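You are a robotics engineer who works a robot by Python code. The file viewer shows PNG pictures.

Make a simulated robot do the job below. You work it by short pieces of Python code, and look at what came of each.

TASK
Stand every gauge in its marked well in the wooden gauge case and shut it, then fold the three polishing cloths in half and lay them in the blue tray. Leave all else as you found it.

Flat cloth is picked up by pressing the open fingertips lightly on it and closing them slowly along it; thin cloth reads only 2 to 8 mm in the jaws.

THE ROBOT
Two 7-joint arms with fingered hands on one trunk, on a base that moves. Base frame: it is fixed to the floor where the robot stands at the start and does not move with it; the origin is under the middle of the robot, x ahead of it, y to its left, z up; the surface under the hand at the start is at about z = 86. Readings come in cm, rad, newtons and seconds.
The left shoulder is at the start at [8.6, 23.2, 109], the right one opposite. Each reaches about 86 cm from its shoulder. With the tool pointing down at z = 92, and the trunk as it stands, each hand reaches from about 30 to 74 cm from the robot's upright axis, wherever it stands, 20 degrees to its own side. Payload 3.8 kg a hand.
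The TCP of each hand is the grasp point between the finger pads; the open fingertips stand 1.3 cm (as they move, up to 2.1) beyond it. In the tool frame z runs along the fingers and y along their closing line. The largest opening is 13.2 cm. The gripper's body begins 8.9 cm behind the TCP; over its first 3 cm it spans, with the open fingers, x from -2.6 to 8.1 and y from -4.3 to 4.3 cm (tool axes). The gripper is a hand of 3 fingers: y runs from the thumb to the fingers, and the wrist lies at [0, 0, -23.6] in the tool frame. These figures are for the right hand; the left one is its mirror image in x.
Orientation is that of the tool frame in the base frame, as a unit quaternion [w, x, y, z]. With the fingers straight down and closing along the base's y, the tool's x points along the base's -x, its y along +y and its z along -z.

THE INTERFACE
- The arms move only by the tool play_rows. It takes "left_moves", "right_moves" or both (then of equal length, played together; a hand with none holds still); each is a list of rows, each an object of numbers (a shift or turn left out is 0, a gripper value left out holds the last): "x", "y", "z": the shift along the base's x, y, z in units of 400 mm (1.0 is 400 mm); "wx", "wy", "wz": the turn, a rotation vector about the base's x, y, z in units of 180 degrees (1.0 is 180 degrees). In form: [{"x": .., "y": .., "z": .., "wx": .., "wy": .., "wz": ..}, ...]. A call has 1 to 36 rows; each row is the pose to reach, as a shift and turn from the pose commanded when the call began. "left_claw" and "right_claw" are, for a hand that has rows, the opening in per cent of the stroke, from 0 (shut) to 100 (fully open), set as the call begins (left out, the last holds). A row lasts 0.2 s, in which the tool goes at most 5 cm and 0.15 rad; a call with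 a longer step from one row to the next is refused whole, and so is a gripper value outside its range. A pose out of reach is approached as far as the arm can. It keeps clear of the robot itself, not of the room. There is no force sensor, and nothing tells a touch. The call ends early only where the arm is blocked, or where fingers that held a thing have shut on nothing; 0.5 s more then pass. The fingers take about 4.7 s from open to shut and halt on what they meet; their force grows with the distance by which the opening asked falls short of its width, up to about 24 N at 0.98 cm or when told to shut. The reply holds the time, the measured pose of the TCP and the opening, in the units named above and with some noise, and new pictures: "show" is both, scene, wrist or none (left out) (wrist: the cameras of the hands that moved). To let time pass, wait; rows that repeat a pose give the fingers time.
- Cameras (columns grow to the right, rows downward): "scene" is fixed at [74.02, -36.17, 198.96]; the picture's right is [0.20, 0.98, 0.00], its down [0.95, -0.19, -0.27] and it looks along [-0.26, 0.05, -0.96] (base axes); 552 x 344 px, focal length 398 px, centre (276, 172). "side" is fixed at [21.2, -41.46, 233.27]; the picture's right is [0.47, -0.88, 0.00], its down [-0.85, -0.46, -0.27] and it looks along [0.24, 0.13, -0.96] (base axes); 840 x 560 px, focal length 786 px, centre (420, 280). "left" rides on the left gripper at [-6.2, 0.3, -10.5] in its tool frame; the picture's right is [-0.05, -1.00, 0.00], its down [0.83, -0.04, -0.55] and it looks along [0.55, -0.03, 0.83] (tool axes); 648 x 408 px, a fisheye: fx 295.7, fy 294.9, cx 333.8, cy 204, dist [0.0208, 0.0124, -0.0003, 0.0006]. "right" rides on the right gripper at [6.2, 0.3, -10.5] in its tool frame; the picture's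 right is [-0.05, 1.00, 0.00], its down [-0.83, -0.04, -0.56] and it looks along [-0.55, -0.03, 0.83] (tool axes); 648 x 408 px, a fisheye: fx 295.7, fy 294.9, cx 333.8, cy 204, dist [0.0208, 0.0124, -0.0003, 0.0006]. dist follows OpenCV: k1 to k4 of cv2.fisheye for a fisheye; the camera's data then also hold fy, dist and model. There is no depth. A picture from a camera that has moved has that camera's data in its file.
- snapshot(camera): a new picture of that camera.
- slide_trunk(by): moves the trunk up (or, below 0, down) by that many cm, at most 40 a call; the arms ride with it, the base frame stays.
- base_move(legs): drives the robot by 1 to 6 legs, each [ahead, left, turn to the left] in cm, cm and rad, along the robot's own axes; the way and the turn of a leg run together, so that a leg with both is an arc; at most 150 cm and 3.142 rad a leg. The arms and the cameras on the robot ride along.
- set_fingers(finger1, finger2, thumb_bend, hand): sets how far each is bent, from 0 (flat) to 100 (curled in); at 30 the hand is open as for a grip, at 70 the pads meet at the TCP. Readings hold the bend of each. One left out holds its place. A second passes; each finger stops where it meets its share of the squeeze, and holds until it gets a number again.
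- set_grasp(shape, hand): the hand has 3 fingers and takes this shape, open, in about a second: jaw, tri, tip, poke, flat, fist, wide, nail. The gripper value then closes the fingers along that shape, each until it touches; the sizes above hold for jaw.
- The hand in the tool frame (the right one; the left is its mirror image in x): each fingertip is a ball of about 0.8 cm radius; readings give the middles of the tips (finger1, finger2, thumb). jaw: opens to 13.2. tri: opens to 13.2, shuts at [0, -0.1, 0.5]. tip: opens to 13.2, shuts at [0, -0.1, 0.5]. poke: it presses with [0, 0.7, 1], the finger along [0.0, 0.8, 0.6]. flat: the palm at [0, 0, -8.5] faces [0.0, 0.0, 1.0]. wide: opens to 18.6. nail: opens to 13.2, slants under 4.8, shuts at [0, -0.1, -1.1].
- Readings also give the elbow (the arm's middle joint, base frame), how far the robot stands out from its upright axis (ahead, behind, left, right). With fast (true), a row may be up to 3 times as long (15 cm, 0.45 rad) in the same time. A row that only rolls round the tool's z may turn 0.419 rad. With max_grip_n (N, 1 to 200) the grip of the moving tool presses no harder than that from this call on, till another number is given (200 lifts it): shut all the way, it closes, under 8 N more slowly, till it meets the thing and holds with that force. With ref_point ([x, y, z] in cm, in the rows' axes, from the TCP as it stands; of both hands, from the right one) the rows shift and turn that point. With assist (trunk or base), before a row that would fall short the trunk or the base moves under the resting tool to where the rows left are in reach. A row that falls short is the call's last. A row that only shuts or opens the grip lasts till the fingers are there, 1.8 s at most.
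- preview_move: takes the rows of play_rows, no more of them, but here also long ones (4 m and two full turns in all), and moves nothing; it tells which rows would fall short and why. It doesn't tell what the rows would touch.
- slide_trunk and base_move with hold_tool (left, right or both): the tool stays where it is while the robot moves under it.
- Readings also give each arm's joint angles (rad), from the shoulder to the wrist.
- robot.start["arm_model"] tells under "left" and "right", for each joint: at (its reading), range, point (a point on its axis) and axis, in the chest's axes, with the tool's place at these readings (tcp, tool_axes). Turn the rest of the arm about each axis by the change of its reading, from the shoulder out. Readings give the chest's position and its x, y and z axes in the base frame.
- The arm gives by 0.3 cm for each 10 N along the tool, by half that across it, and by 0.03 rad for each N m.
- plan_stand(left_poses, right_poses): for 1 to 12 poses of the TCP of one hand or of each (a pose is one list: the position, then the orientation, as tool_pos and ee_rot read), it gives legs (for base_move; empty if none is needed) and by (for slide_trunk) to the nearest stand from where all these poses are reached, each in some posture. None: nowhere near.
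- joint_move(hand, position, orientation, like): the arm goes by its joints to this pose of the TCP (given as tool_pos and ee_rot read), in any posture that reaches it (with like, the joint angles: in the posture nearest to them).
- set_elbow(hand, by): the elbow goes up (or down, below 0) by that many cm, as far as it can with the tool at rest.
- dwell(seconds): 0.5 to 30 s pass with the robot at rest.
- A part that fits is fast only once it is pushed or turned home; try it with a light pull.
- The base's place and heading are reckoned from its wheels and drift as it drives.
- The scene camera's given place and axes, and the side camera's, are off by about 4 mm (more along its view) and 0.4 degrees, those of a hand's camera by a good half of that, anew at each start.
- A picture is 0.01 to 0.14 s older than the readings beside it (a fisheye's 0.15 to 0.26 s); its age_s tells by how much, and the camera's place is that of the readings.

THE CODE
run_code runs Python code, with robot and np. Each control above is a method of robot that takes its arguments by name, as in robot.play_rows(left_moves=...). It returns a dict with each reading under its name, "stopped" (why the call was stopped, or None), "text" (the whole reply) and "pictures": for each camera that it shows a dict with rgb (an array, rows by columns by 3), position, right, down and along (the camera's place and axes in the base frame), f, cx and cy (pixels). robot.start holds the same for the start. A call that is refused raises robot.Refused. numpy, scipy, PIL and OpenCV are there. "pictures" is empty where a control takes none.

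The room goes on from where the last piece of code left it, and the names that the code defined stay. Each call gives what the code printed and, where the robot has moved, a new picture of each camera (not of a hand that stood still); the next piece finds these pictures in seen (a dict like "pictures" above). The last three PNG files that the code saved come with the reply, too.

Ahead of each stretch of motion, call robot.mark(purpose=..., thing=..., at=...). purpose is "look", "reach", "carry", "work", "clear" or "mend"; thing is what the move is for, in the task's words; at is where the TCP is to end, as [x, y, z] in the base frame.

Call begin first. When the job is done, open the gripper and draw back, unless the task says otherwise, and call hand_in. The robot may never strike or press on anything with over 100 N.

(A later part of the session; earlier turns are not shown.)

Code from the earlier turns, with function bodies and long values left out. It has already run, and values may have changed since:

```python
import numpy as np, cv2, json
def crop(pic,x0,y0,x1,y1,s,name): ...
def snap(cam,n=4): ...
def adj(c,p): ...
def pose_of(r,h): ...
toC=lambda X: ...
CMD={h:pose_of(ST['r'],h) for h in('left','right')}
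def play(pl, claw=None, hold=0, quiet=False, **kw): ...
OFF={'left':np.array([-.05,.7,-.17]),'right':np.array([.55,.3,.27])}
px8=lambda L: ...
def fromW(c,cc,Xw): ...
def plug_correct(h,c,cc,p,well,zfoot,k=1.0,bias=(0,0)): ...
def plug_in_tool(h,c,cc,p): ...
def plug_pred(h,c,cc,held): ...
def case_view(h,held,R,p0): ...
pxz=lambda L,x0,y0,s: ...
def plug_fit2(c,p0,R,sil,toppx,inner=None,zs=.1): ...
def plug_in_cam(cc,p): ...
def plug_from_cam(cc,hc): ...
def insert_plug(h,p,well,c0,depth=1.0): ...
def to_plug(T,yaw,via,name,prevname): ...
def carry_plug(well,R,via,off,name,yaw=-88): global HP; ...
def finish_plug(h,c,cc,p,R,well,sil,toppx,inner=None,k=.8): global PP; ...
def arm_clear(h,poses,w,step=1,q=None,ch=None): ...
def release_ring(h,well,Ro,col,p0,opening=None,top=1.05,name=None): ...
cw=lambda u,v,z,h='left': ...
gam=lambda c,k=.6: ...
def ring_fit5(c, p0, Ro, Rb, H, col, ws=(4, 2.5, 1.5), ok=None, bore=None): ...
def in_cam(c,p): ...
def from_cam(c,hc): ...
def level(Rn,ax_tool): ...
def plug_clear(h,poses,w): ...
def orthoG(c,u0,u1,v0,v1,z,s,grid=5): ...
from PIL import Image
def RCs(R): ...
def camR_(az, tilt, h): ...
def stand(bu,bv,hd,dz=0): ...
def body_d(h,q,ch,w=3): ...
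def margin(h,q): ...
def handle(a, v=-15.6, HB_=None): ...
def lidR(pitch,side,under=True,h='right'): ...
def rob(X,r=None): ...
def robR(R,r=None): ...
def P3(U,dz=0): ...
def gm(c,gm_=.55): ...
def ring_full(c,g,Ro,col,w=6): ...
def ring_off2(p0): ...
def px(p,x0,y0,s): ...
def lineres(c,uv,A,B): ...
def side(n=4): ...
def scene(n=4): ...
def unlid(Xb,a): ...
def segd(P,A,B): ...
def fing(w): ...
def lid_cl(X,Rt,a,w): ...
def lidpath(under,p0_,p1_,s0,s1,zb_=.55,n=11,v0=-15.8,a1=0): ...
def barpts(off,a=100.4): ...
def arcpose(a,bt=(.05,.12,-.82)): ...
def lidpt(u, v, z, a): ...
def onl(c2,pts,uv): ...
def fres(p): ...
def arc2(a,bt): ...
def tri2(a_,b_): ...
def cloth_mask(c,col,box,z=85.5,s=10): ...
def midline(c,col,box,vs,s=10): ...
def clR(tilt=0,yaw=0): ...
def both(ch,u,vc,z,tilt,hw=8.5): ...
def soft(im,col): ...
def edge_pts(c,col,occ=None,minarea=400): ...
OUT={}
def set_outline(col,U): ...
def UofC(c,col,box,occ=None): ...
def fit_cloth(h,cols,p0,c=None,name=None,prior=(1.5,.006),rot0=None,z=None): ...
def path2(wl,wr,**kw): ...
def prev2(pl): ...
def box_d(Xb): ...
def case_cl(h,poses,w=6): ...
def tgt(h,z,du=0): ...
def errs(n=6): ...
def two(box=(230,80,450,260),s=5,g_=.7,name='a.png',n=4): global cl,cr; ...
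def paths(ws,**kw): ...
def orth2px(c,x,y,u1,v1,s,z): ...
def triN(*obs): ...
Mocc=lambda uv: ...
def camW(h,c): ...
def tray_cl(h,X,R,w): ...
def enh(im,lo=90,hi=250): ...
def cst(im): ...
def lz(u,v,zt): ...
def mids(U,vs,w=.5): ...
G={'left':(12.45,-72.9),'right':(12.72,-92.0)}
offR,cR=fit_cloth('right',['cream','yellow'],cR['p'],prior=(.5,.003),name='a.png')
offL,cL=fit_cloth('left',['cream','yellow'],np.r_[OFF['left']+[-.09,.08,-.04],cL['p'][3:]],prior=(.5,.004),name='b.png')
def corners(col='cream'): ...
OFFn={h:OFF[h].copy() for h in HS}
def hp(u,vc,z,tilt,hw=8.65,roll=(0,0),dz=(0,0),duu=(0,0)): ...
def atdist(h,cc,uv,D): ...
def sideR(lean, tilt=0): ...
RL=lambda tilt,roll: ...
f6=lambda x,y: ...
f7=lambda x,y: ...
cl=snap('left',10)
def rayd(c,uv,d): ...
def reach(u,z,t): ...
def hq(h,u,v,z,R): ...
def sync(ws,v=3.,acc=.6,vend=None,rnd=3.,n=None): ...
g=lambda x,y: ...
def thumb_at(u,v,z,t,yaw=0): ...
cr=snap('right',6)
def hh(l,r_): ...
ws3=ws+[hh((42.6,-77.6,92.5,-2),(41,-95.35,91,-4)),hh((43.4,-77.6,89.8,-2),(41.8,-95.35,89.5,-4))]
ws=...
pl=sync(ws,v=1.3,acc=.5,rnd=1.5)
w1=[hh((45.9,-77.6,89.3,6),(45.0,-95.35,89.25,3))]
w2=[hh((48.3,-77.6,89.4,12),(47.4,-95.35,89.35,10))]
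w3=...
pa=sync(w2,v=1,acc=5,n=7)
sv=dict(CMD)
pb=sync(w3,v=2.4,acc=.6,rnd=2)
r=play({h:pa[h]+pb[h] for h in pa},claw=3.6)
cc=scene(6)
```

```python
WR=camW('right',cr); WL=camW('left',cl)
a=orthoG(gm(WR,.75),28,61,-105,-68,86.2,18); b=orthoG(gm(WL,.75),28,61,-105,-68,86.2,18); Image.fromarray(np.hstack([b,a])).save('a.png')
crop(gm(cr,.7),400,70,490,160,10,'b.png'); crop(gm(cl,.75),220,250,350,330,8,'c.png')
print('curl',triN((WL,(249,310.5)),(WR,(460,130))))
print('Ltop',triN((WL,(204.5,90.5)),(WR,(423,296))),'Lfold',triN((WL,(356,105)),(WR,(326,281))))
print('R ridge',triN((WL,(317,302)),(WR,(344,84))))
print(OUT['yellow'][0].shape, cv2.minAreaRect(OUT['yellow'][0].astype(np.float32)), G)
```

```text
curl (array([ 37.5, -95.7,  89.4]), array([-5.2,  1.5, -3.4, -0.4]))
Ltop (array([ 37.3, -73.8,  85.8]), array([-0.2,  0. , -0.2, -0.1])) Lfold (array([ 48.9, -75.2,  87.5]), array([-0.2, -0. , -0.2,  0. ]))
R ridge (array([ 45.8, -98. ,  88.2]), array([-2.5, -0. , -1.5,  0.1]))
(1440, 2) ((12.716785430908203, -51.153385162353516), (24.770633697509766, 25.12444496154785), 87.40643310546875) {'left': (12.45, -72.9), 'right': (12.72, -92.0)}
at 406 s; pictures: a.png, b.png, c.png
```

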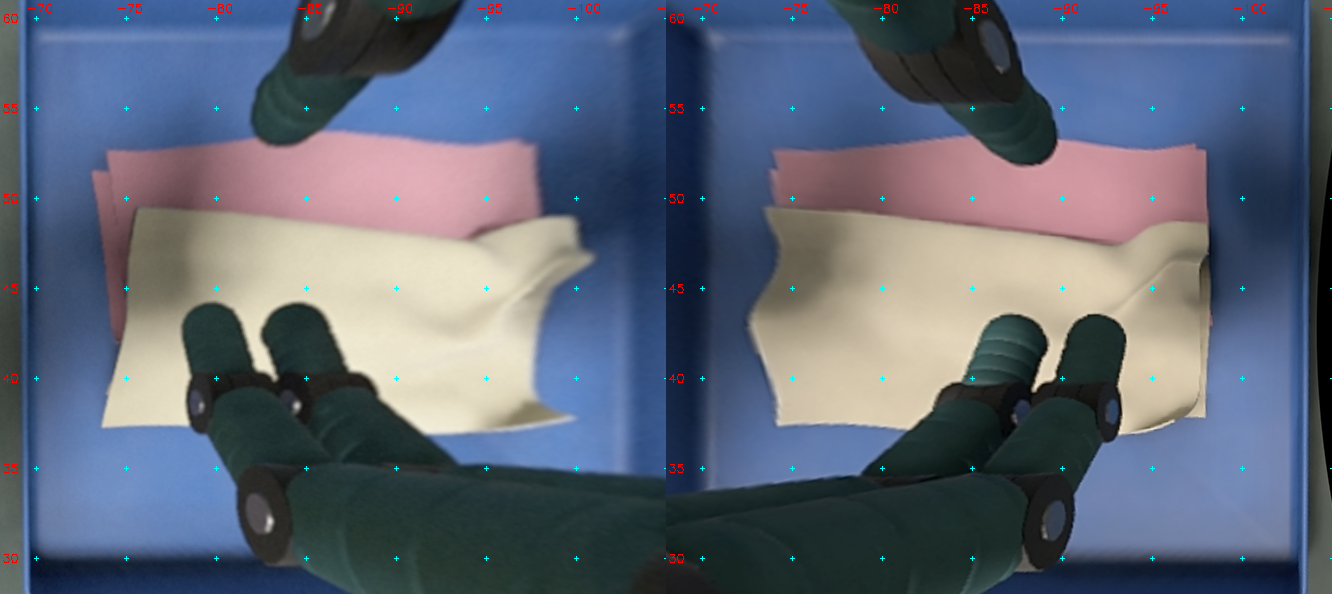

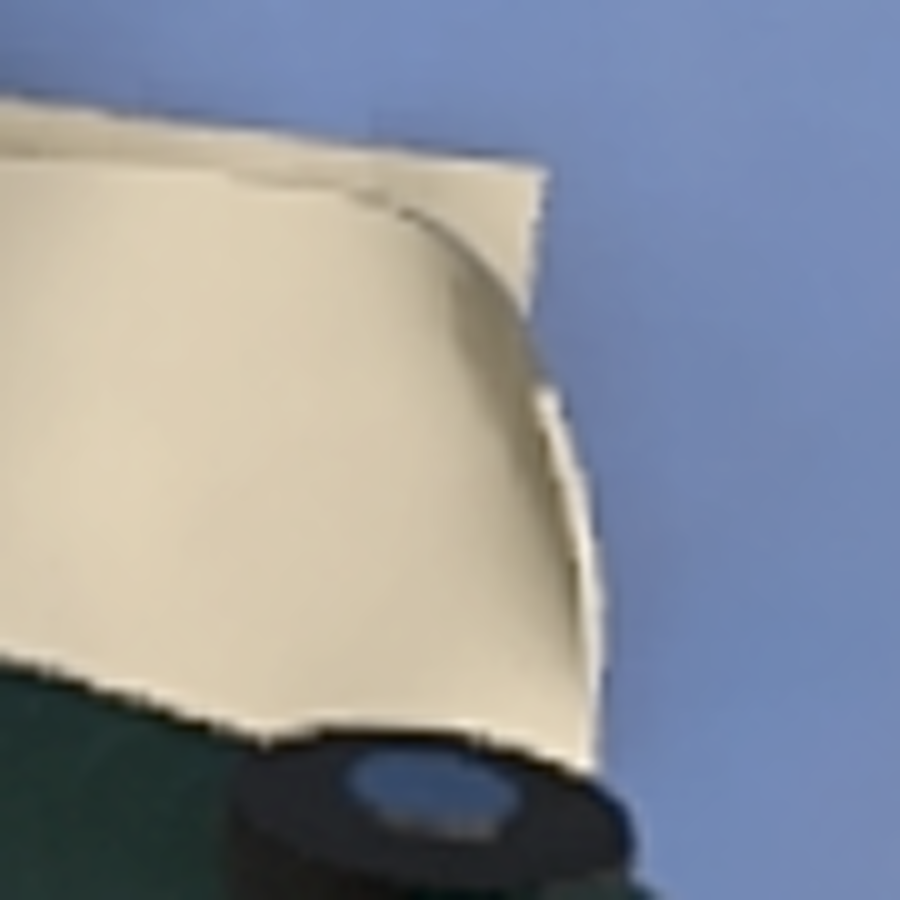

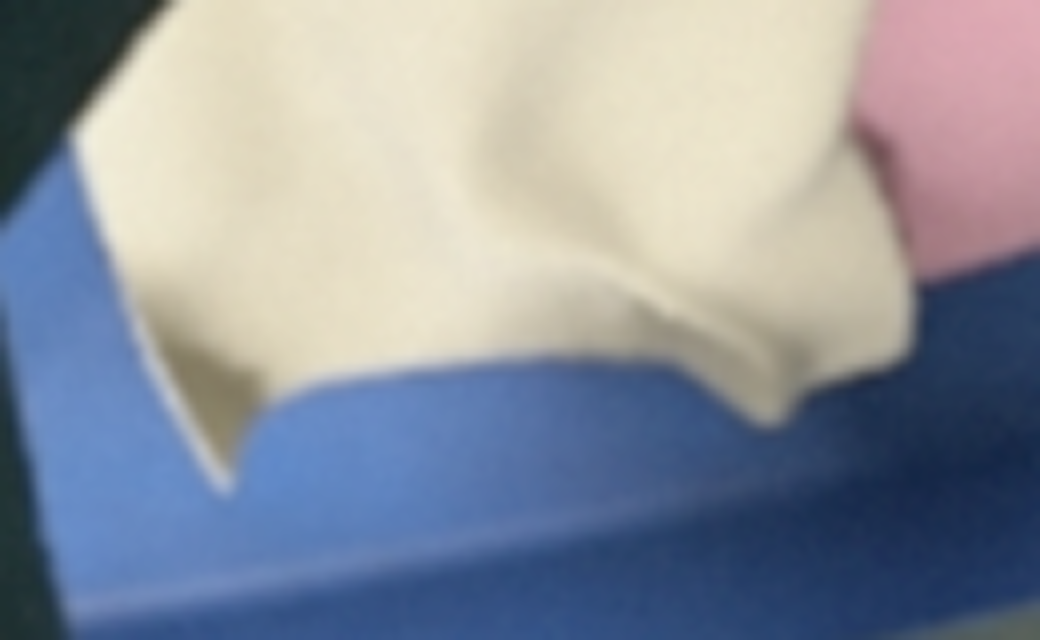

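```python
cs=side(6); cc=scene(6)
Py=OUT['yellow'][0]; ctr=np.array([12.72,-51.15]); a=np.radians(-2.6); eu=np.array([np.cos(a),np.sin(a)]); ev=np.array([-np.sin(a),np.cos(a)])
Q=np.c_[(Py-ctr)@eu,(Py-ctr)@ev]
for vv in (-11.5,-9.5,-5,0,5,9.5,11.5):
    k=abs(Q[:,1]-vv)<.5; print(vv,Q[k&(Q[:,0]>8),0].mean().round(2),Q[k&(Q[:,0]<-8),0].mean().round(2))
k=abs(Q[:,0])<2; print('ends',Q[k&(Q[:,1]>8),1].mean(),Q[k&(Q[:,1]<-8),1].mean())
im=orthoG(cs,-4,30,-68,-33,85.5,20)
for p in Py[::8]: cv2.circle(im,(int((-33-p[1])*20),int((30-p[0])*20)),1,(255,0,255),-1)
Image.fromarray(im).save('a.png')
Ry_=clR(0,-2.6)
ws=[{'left':hq('left',30,-60,99,clR(10,-1)),'right':hq('right',30,-80,99,clR(10,-1))},{'left':hq('left',13.5,-42.5,95.5,clR(0,-2.6)),'right':hq('right',12.8,-61.5,95.5,clR(0,-2.6))},{'left':hq('left',12.9,-41.6,91.5,clR(-1,-2.6)),'right':hq('right',12.2,-60.6,91.5,clR(-.3,-2.6))}]
pl=sync(ws,v=4,acc=1.,rnd=5); print(len(pl['left']),prev2(pl))
```

```text
-11.5 10.03 -10.28
-9.5 11.81 -12.3
-5 12.05 -11.93
0 12.55 -12.12
5 12.15 -12.04
9.5 11.78 -12.25
11.5 11.69 -12.55
ends 12.237093022383709 -12.32609764480694
16 every row is in reach
left
at 406 s; pictures: scene, side, a.png
```

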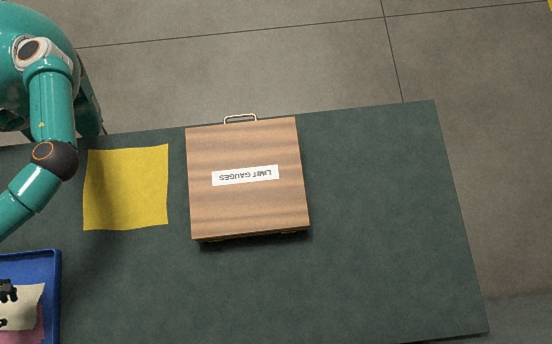

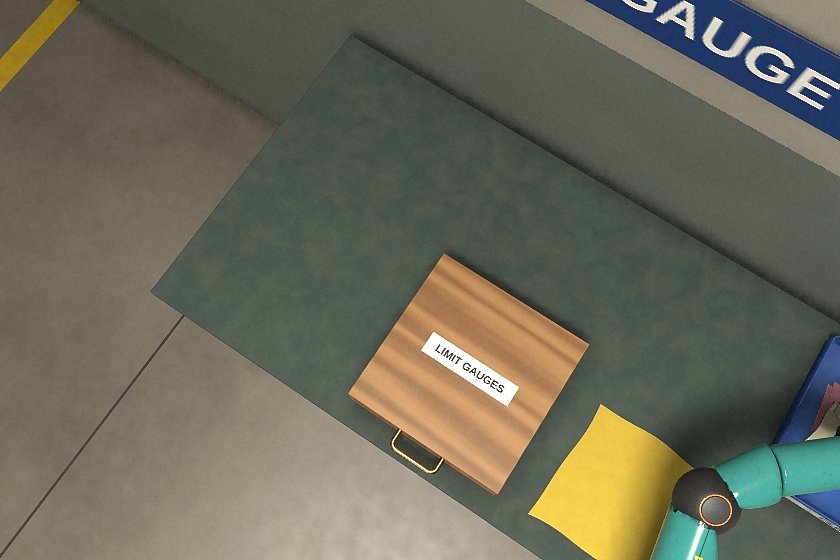

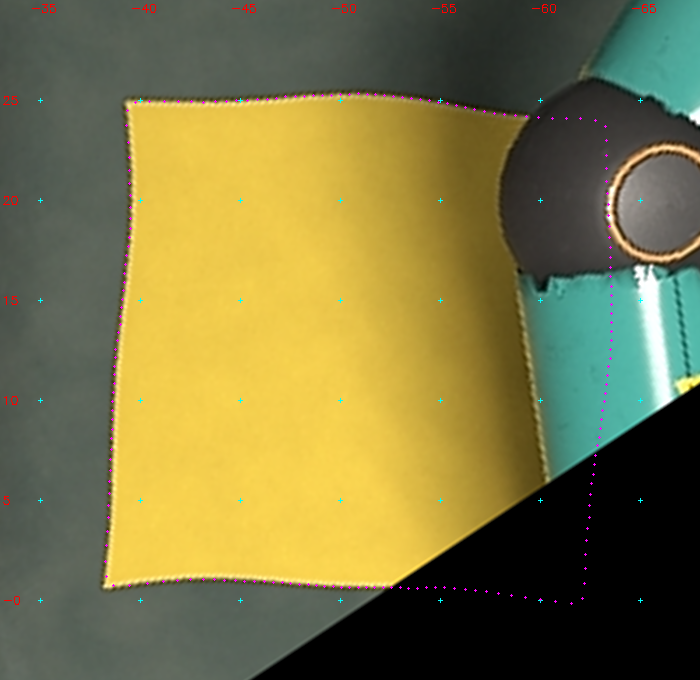

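```python
G={'left':(12.93,-41.5),'right':(12.05,-60.85)}
robot.mark(purpose='reach',thing='yellow polishing cloth',at=[float(x) for x in cw(12.05,-60.85,87.3,'right')])
r=play(pl,claw=4.9)
OFF['left']=OFFn['left'].copy(); OFF['right']=OFFn['right'].copy()
cr=snap('right',6); cl=snap('left',6)
oR,cR2=fit_cloth('right',['yellow'],np.r_[OFFn['right'],cR['p'][3:]],c=cr,name='a.png',rot0=cR['p'][3:])
oL,cL2=fit_cloth('left',['yellow'],np.r_[OFFn['left'],cL['p'][3:]],c=cl,name='b.png',rot0=cL['p'][3:])
print(np.degrees(cR['p'][3:]),np.degrees(cL['p'][3:]))
```

```text
t=409.4 stop=None base=[-1.44, -107.04, -0.07] chest=[2.41, -107.21, 107.34]
 left pos [39.57, -65.36, 91.77] w 4.86 q [1.91, 2.04, -1.42, 2.06, -1.29, 1.5, 0.38] elb [12.59, -53.3, 117.2]
 right pos [36.03, -83.84, 91.49] w 4.77 q [2.47, -0.01, -1.47, 1.08, -1.18, 1.46, 1.63] elb [31.39, -113.4, 117.31]
  err [-0.06  0.01  0.01] [ 0.01 -0.11 -0.11] tips [[-1.25, 3.22, 0.47], [1.15, 3.2, 0.49], [-0.01, -3.32, 0.38]]
  err [ 0.   -0.01  0.01] [ 0.12 -0.31  0.05] tips [[1.16, 3.21, 0.63], [-1.23, 3.35, 0.47], [0.01, -3.37, 0.31]]
right fit [1.72 0.86 0.43] [0.44 0.2  0.32] n [217] rms 0.18 off [1.65 0.95 0.47] TCP uvz [ 11.49 -60.32  91.96]
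left fit [ 0.97  0.99 -0.08] [-0.53 -0.53  0.11] n [224] rms 0.19 off [ 1.08  0.89 -0.02] TCP uvz [ 12.89 -41.72  91.75]
[0.48 0.17 0.32] [-0.4  -0.54  0.34]
at 409 s; pictures: scene, right, left, side, a.png, b.png
```

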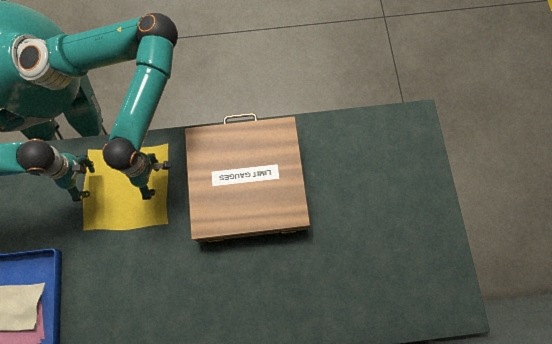

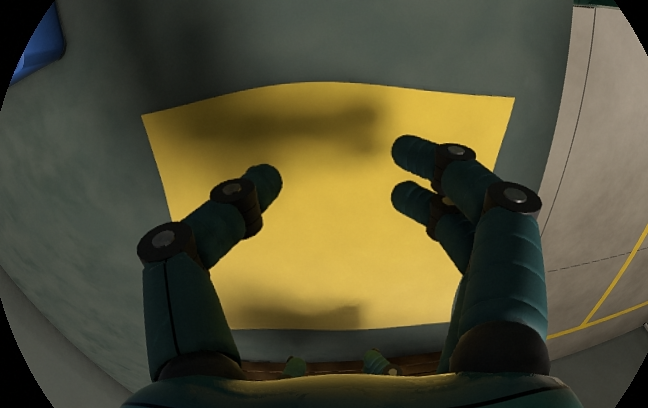

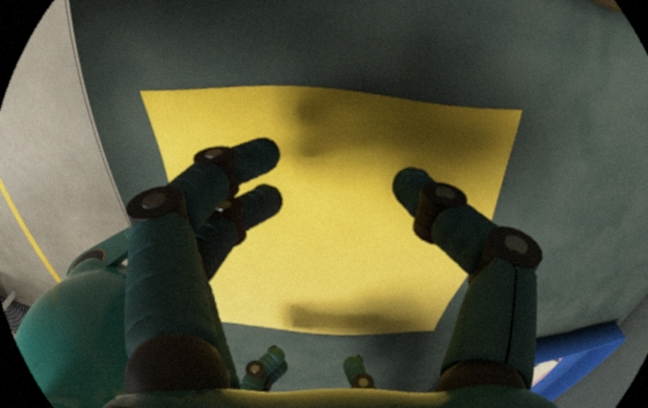

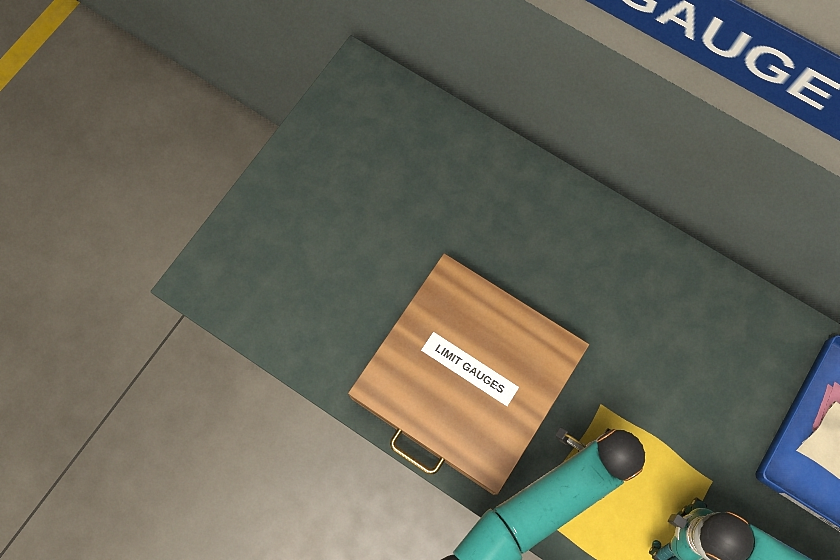

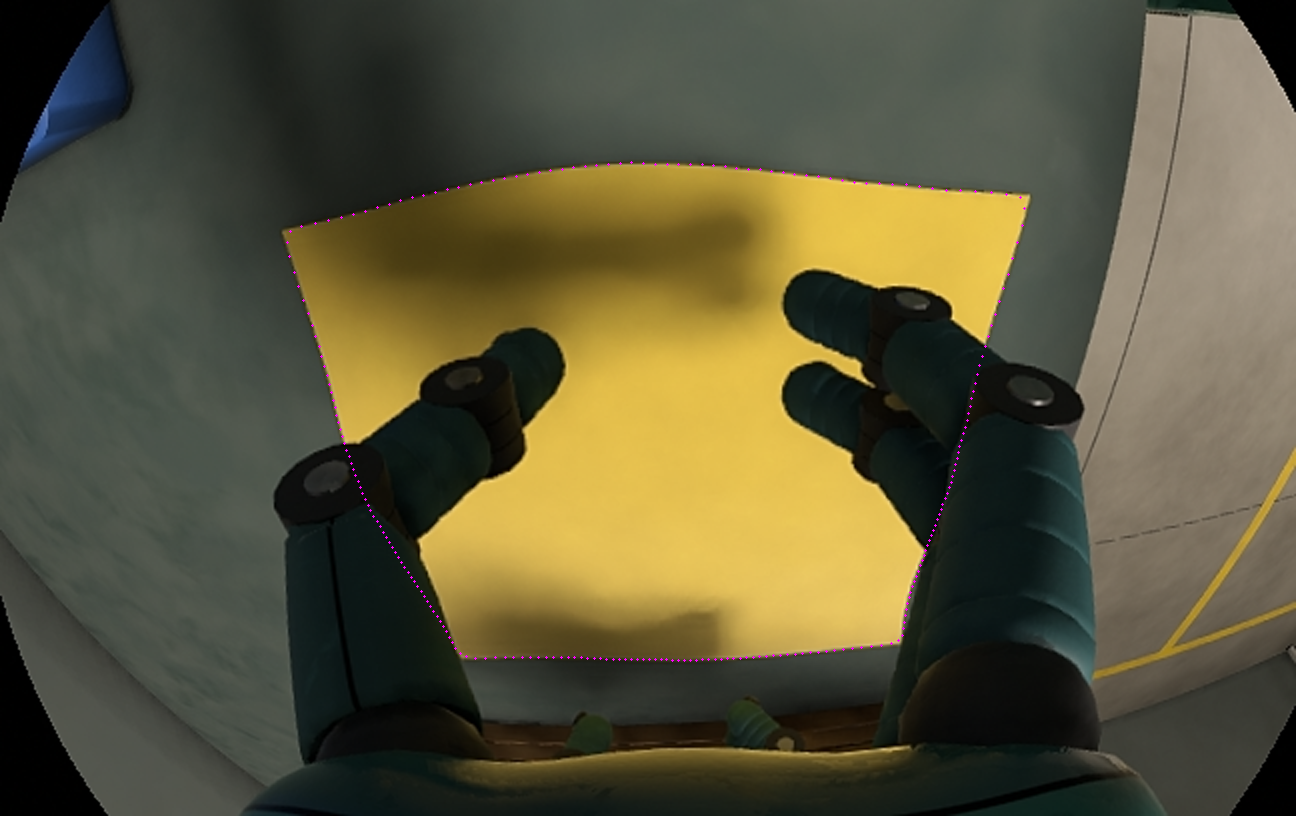

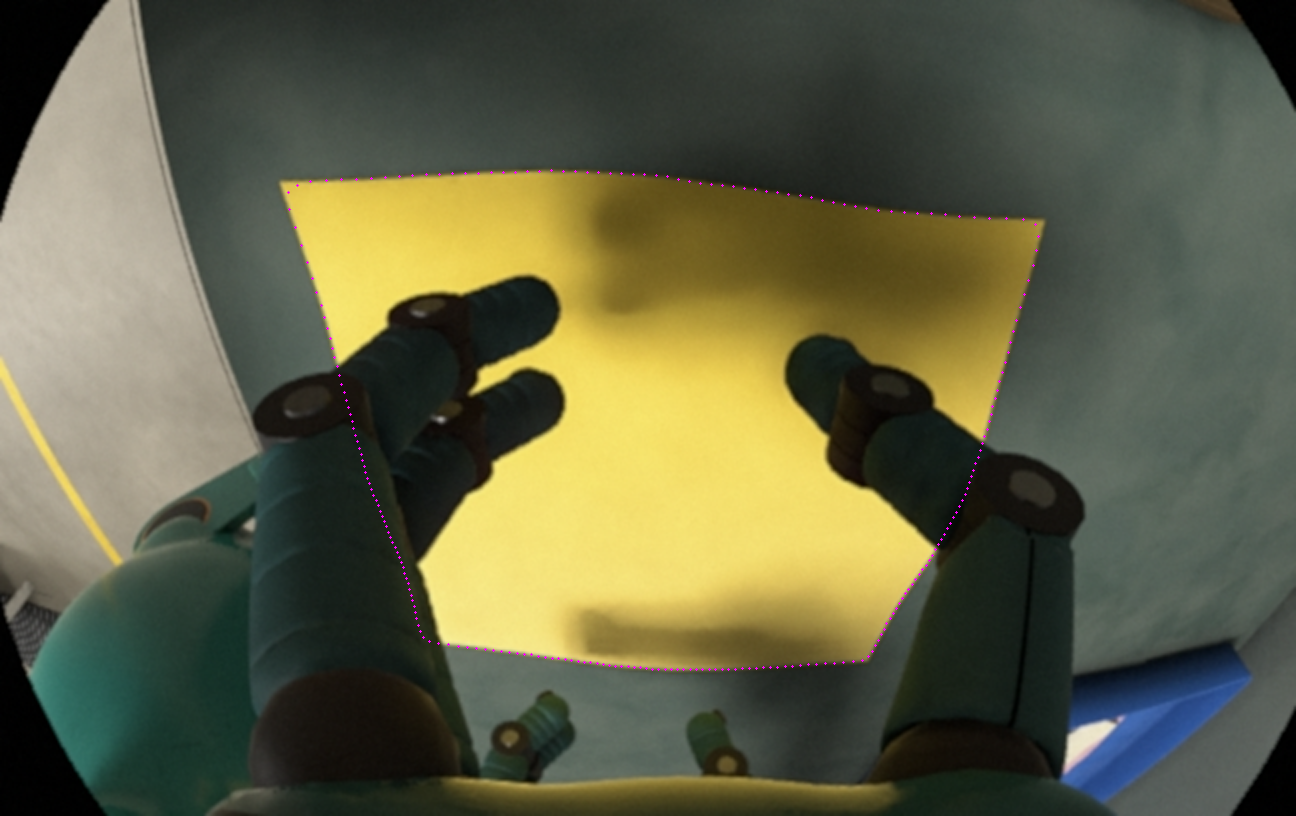

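```python
OFFy={'left':oL.copy(),'right':oR.copy()}; OFF['left']=oL.copy(); OFF['right']=oR.copy()
RLy=clR(-1.15,-2.6); RRy=clR(-.3,-2.6)
ws=[{'left':(tgt('left',88.4),RLy),'right':(tgt('right',88.5),RRy)},{'left':(tgt('left',87.05),RLy),'right':(tgt('right',87.2),RRy)}]
r=play(sync(ws,v=1.2,acc=.6,vend=.15,rnd=.8),hold=1)
two((100,60,560,330),2.4,.6,'a.png',6)
for h in ('left','right'):
    X,R=pose_of(r,h); print(h,'TCP',toC(X+OFF[h]),'tips',toC(X+OFF[h]+np.array(r[h+'_fingertips'])@R.T).round(2).tolist())
oR,cR2=fit_cloth('right',['yellow'],cR2['p'],c=cr,rot0=cR['p'][3:]); oL,cL2=fit_cloth('left',['yellow'],cL2['p'],c=cl,rot0=cL['p'][3:])
```

```text
t=411.6 stop=None base=[-1.44, -107.03, -0.07] chest=[2.31, -107.25, 107.34]
 left pos [39.5, -65.18, 87.41] w 4.93 q [1.82, 2.03, -1.48, 2.08, -1.35, 1.36, 0.39] elb [13.09, -53.32, 117.0]
 right pos [36.65, -84.43, 87.32] w 4.96 q [2.4, -0.01, -1.52, 1.11, -1.22, 1.39, 1.64] elb [32.2, -113.79, 115.11]
  err [ 0.   -0.04  0.34] [ 0.38 -0.52 -0.11] tips [[-1.2, 3.24, 0.47], [1.15, 3.2, 0.49], [-0.01, -3.32, 0.38]]
  err [ 0.   -0.01  0.59] [ 0.45 -0.33  0.14] tips [[1.16, 3.19, 0.42], [-1.23, 3.35, 0.47], [0.01, -3.37, 0.31]]
left TCP [ 12.8  -41.54  87.39] tips [[9.62, -40.19, 86.96], [9.55, -42.54, 86.92], [16.12, -41.69, 86.97]]
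right TCP [ 12.15 -60.86  87.79] tips [[8.92, -61.88, 87.37], [8.86, -59.48, 87.34], [15.52, -61.01, 87.48]]
right fit [ 1.69  0.98 -0.  ] [0.49 0.15 0.36] n [193] rms 0.20 off [1.62 1.08 0.05] TCP uvz [ 12.11 -60.73  87.37]
left fit [ 0.88  1.04 -0.34] [-0.44 -0.57  0.19] n [211] rms 0.25 off [ 1.    0.95 -0.3 ] TCP uvz [ 12.73 -41.48  87.11]
at 412 s; pictures: scene, right, left, side, a.png
```

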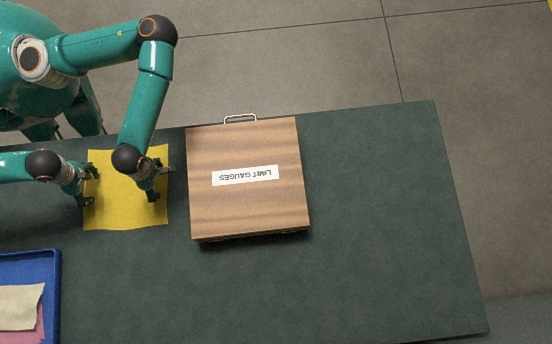

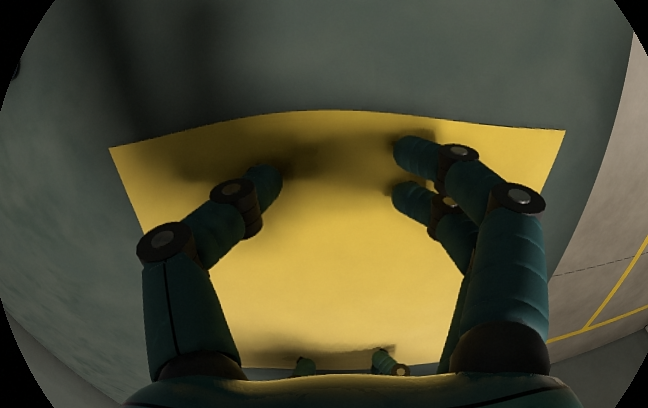

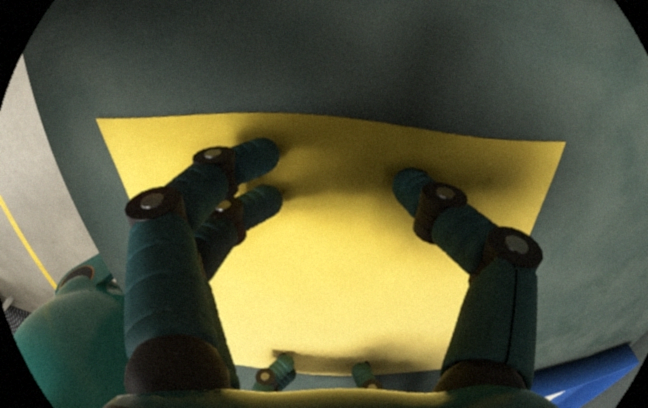

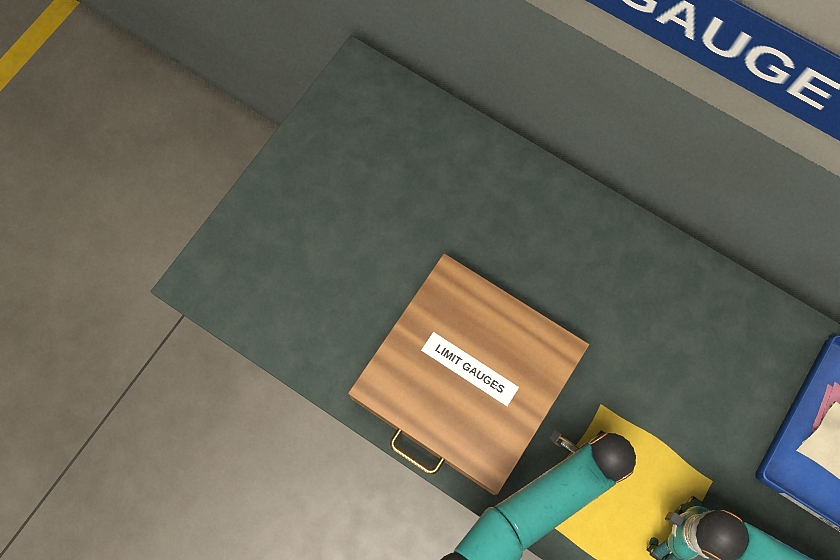

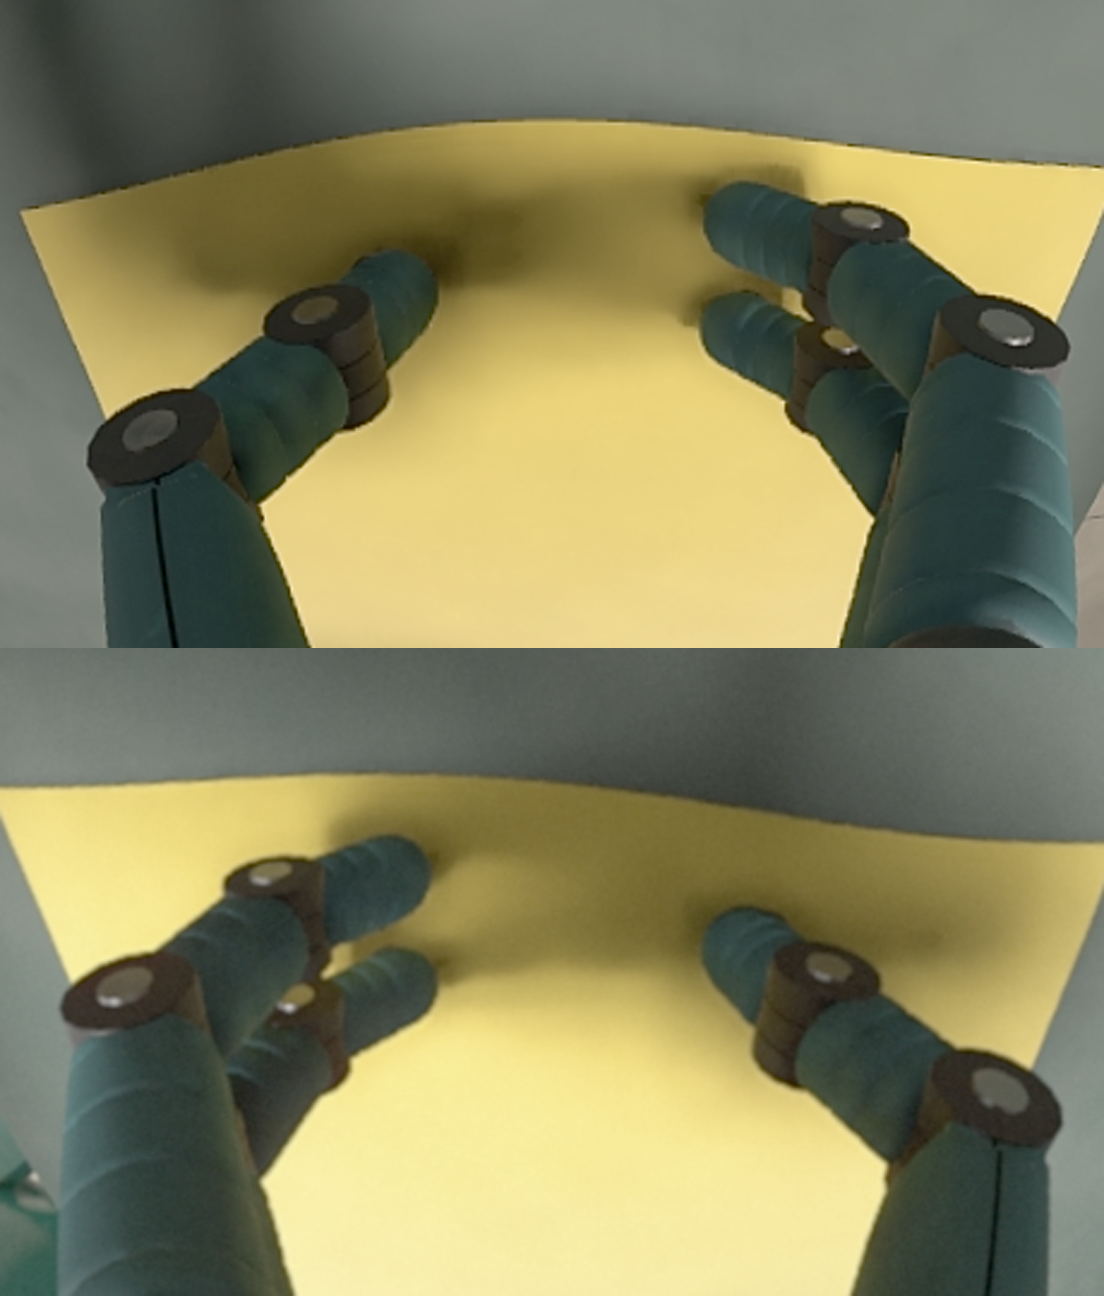

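```python
PL=(CMD['left'][0]+[0,0,.13],clR(-1.15,-2.6)); PR=(CMD['right'][0]+[0,0,.39],clR(-.7,-2.6))
robot.mark(purpose='work',thing='yellow polishing cloth',at=[float(x) for x in PR[0]])
r=play({'left':[PL]*10,'right':[PR]*10},claw=0,max_grip_n=200)
two((100,60,560,330),2.4,.6,'a.png',6)
```

```text
t=414.1 stop=None base=[-1.44, -107.04, -0.07] chest=[2.35, -107.23, 107.33]
 left pos [39.52, -65.24, 87.51] w 2.53 q [1.83, 2.03, -1.48, 2.08, -1.35, 1.36, 0.39] elb [13.09, -53.32, 117.0]
 right pos [36.51, -84.44, 87.35] w 2.91 q [2.4, -0.02, -1.52, 1.1, -1.21, 1.4, 1.63] elb [32.2, -113.72, 114.99]
  err [ 0.02 -0.1   0.31] [ 0.29 -0.6  -0.11] tips [[-1.21, 2.7, 0.55], [1.15, 0.28, 0.54], [0.0, -2.82, 0.44]]
  err [-0.14 -0.02  0.23] [ 0.11 -0.06  0.14] tips [[1.21, 2.73, 0.52], [-1.21, 0.21, 0.52], [0.04, -3.07, 0.39]]
at 415 s; pictures: scene, right, left, side, a.png
```

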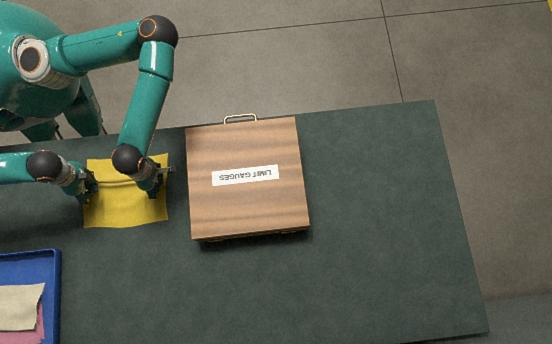

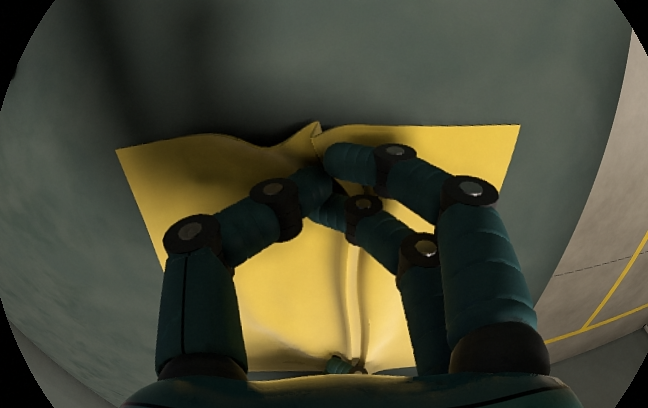

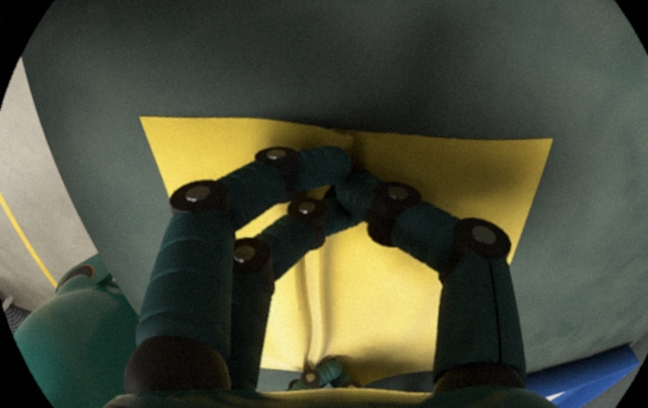

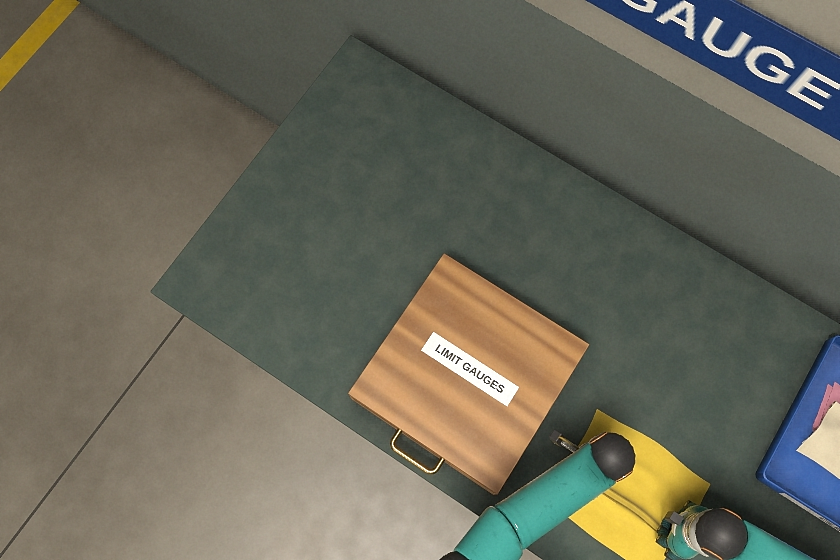

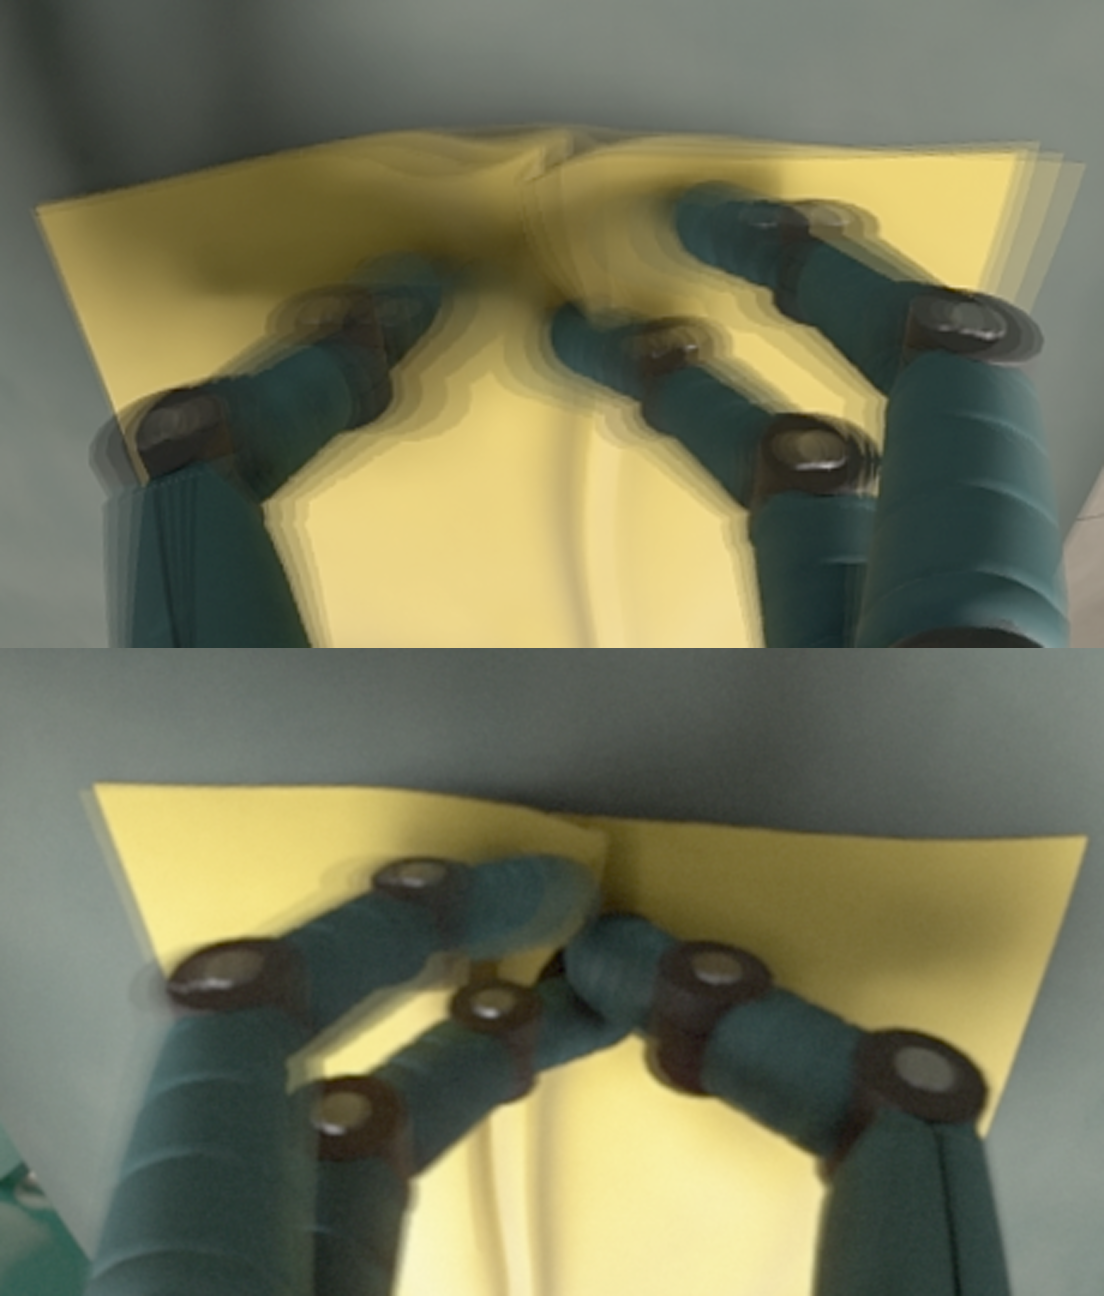

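```python
r=robot.preview_move(left_moves=[{}],right_moves=[{}]); 
cr=snap('right',6); cl=snap('left',6)
crop(gm(cr,.5),240,95,440,260,5,'a.png'); crop(gm(cl,.5),240,95,440,260,5,'b.png')
WR=adj(cr,cR2['p']); WL=adj(cl,cL2['p'])
a=orthoG(gm(WL,.6),-3,28,-67,-35,85.55,19); b=orthoG(gm(WR,.6),-3,28,-67,-35,85.55,19); Image.fromarray(np.hstack([a,b])).save('c.png')
print({k:v for k,v in r.items() if 'width' in k or 'tips' in k})
```

```text
{'left fingertips at the last pose, as now bent (base frame)': [[39.4, -63.9, 87.3], [39.9, -66.4, 87.0], [40.3, -65.2, 87.2]], 'right fingertips at the last pose, as now bent (base frame)': [[36.2, -85.6, 87.1], [37.6, -83.4, 87.0], [37.6, -84.6, 87.1]]}
at 415 s; pictures: scene, side, a.png, b.png, c.png
```

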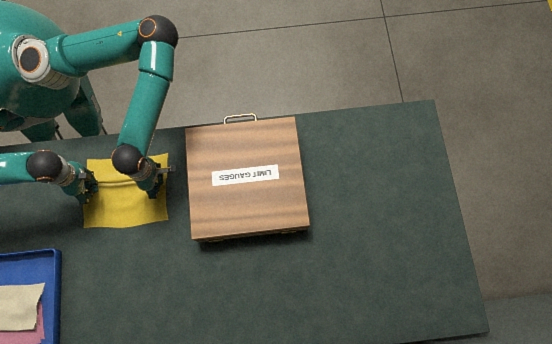

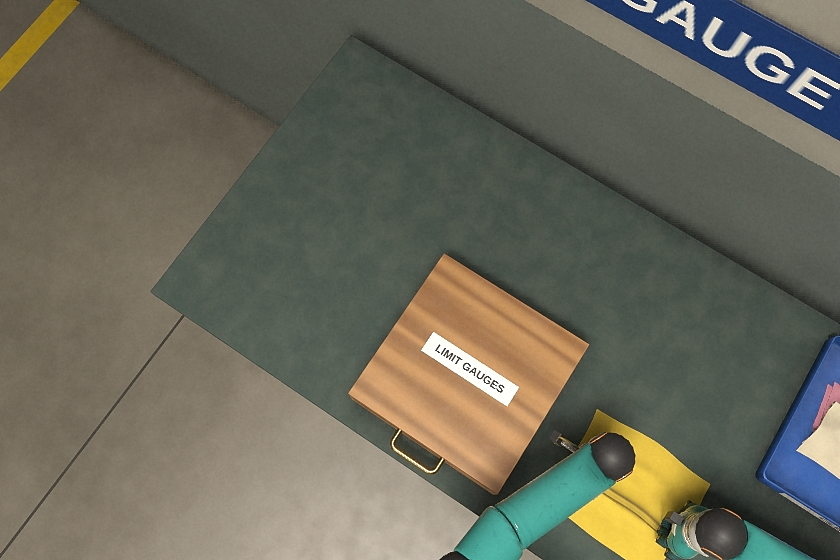

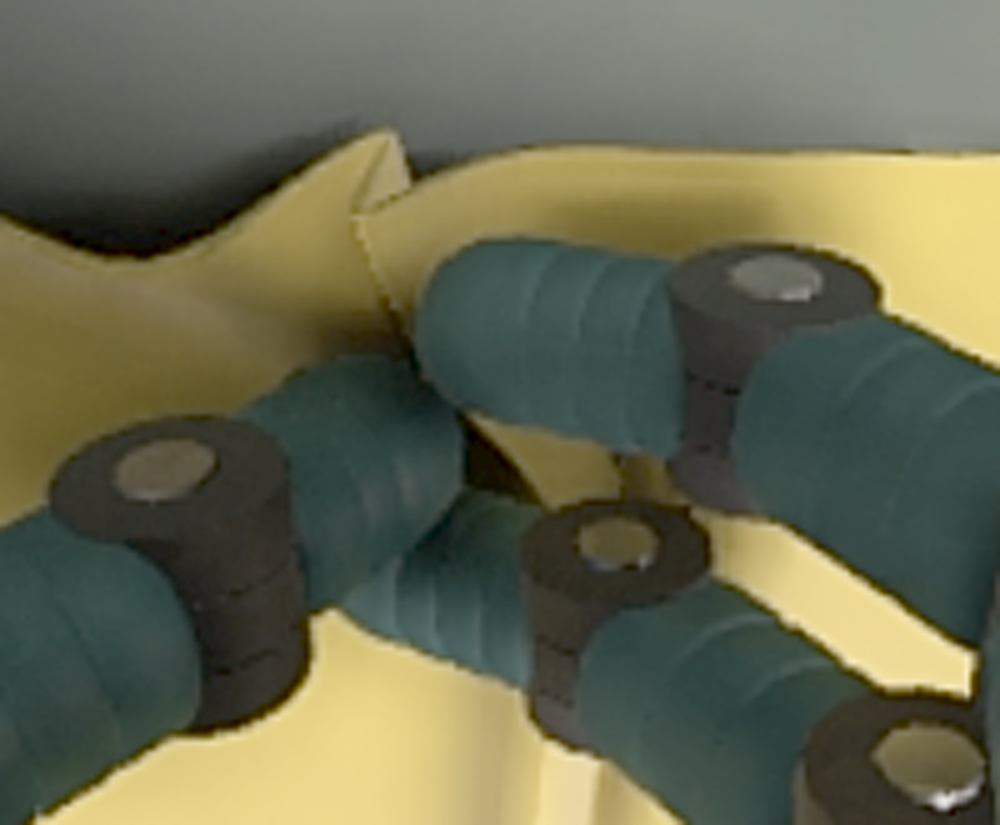

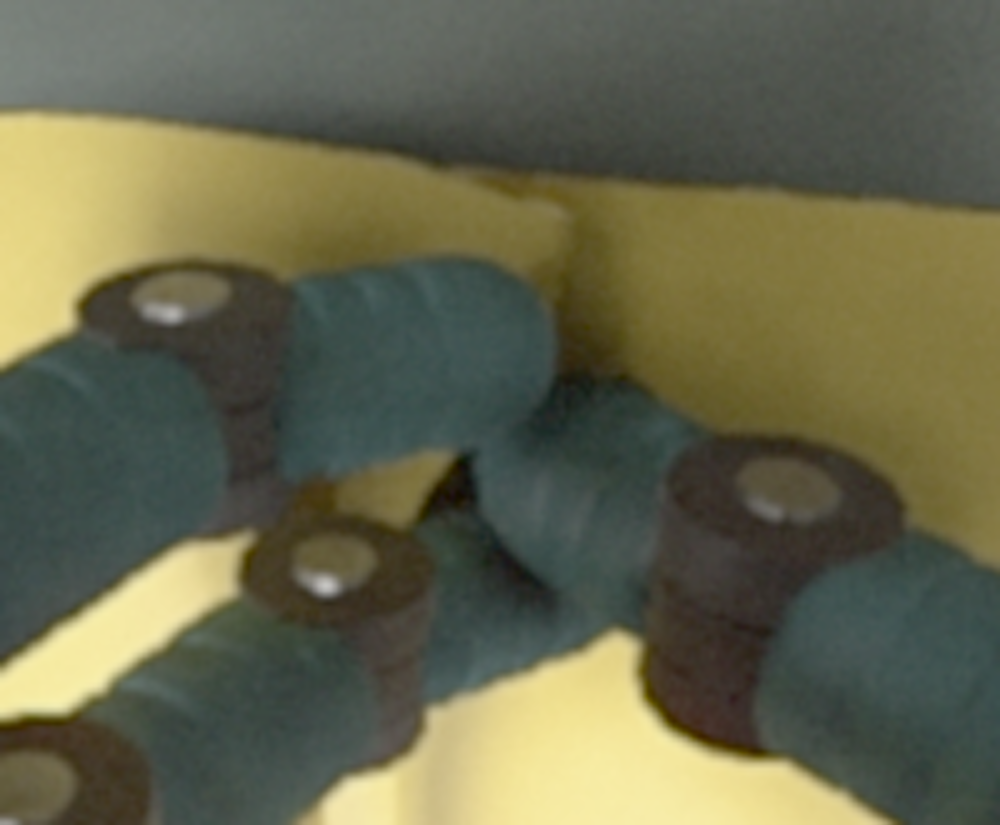

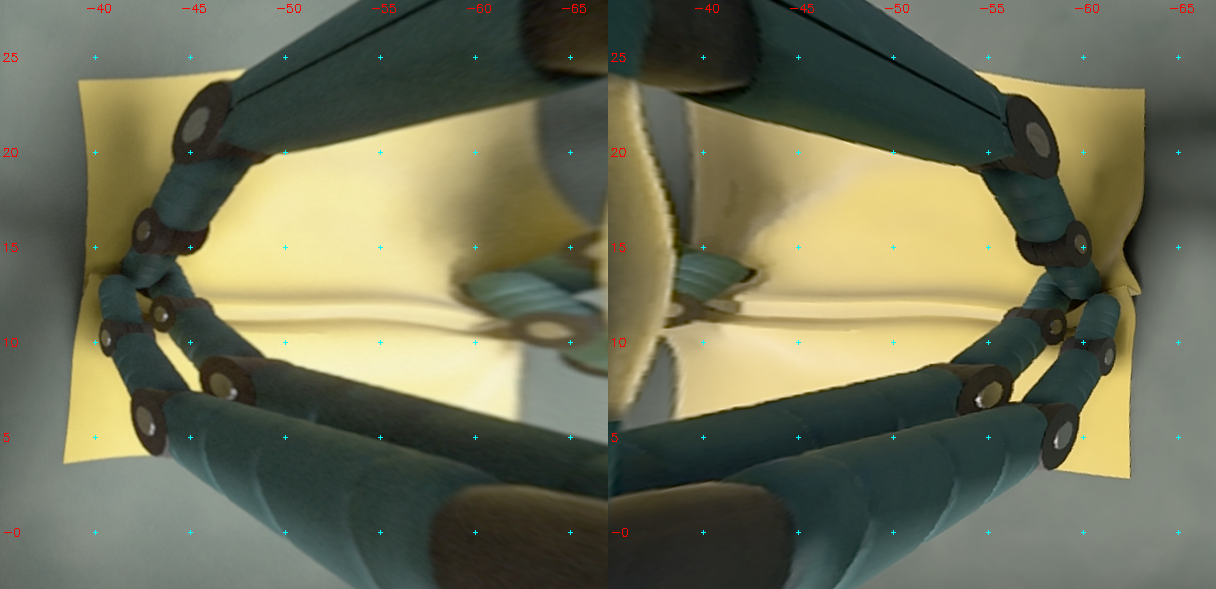

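```python
ws=[{'left':(PL[0]+[0,-.1,2.8],PL[1]),'right':(PR[0]+[0,.1,2.8],PR[1])}]
robot.mark(purpose='carry',thing='yellow polishing cloth',at=[float(x) for x in ws[0]['right'][0]])
r=play(sync(ws,v=.7,acc=.25),hold=1)
two((190,70,490,290),3.4,.5,'a.png',6)
```

```text
t=416.9 stop=None base=[-1.44, -107.04, -0.07] chest=[2.4, -107.2, 107.34]
 left pos [39.51, -65.22, 90.03] w 0.00 q [1.85, 2.04, -1.42, 2.07, -1.31, 1.44, 0.38] elb [12.69, -53.39, 117.2]
 right pos [36.7, -84.37, 89.93] w 0.66 q [2.43, -0.01, -1.49, 1.08, -1.19, 1.44, 1.62] elb [31.9, -113.7, 116.29]
  err [0.01 0.02 0.03] [ 0.06 -0.34 -0.11] tips [[-1.16, 0.46, 0.51], [1.19, -0.13, 0.44], [0.07, -0.54, 0.21]]
  err [ 0.05 -0.05  0.01] [ 0.03 -0.13  0.14] tips [[1.2, 0.3, 0.16], [-1.19, -0.72, 0.19], [-0.01, -0.99, 0.0]]
at 417 s; pictures: scene, right, left, side, a.png
```

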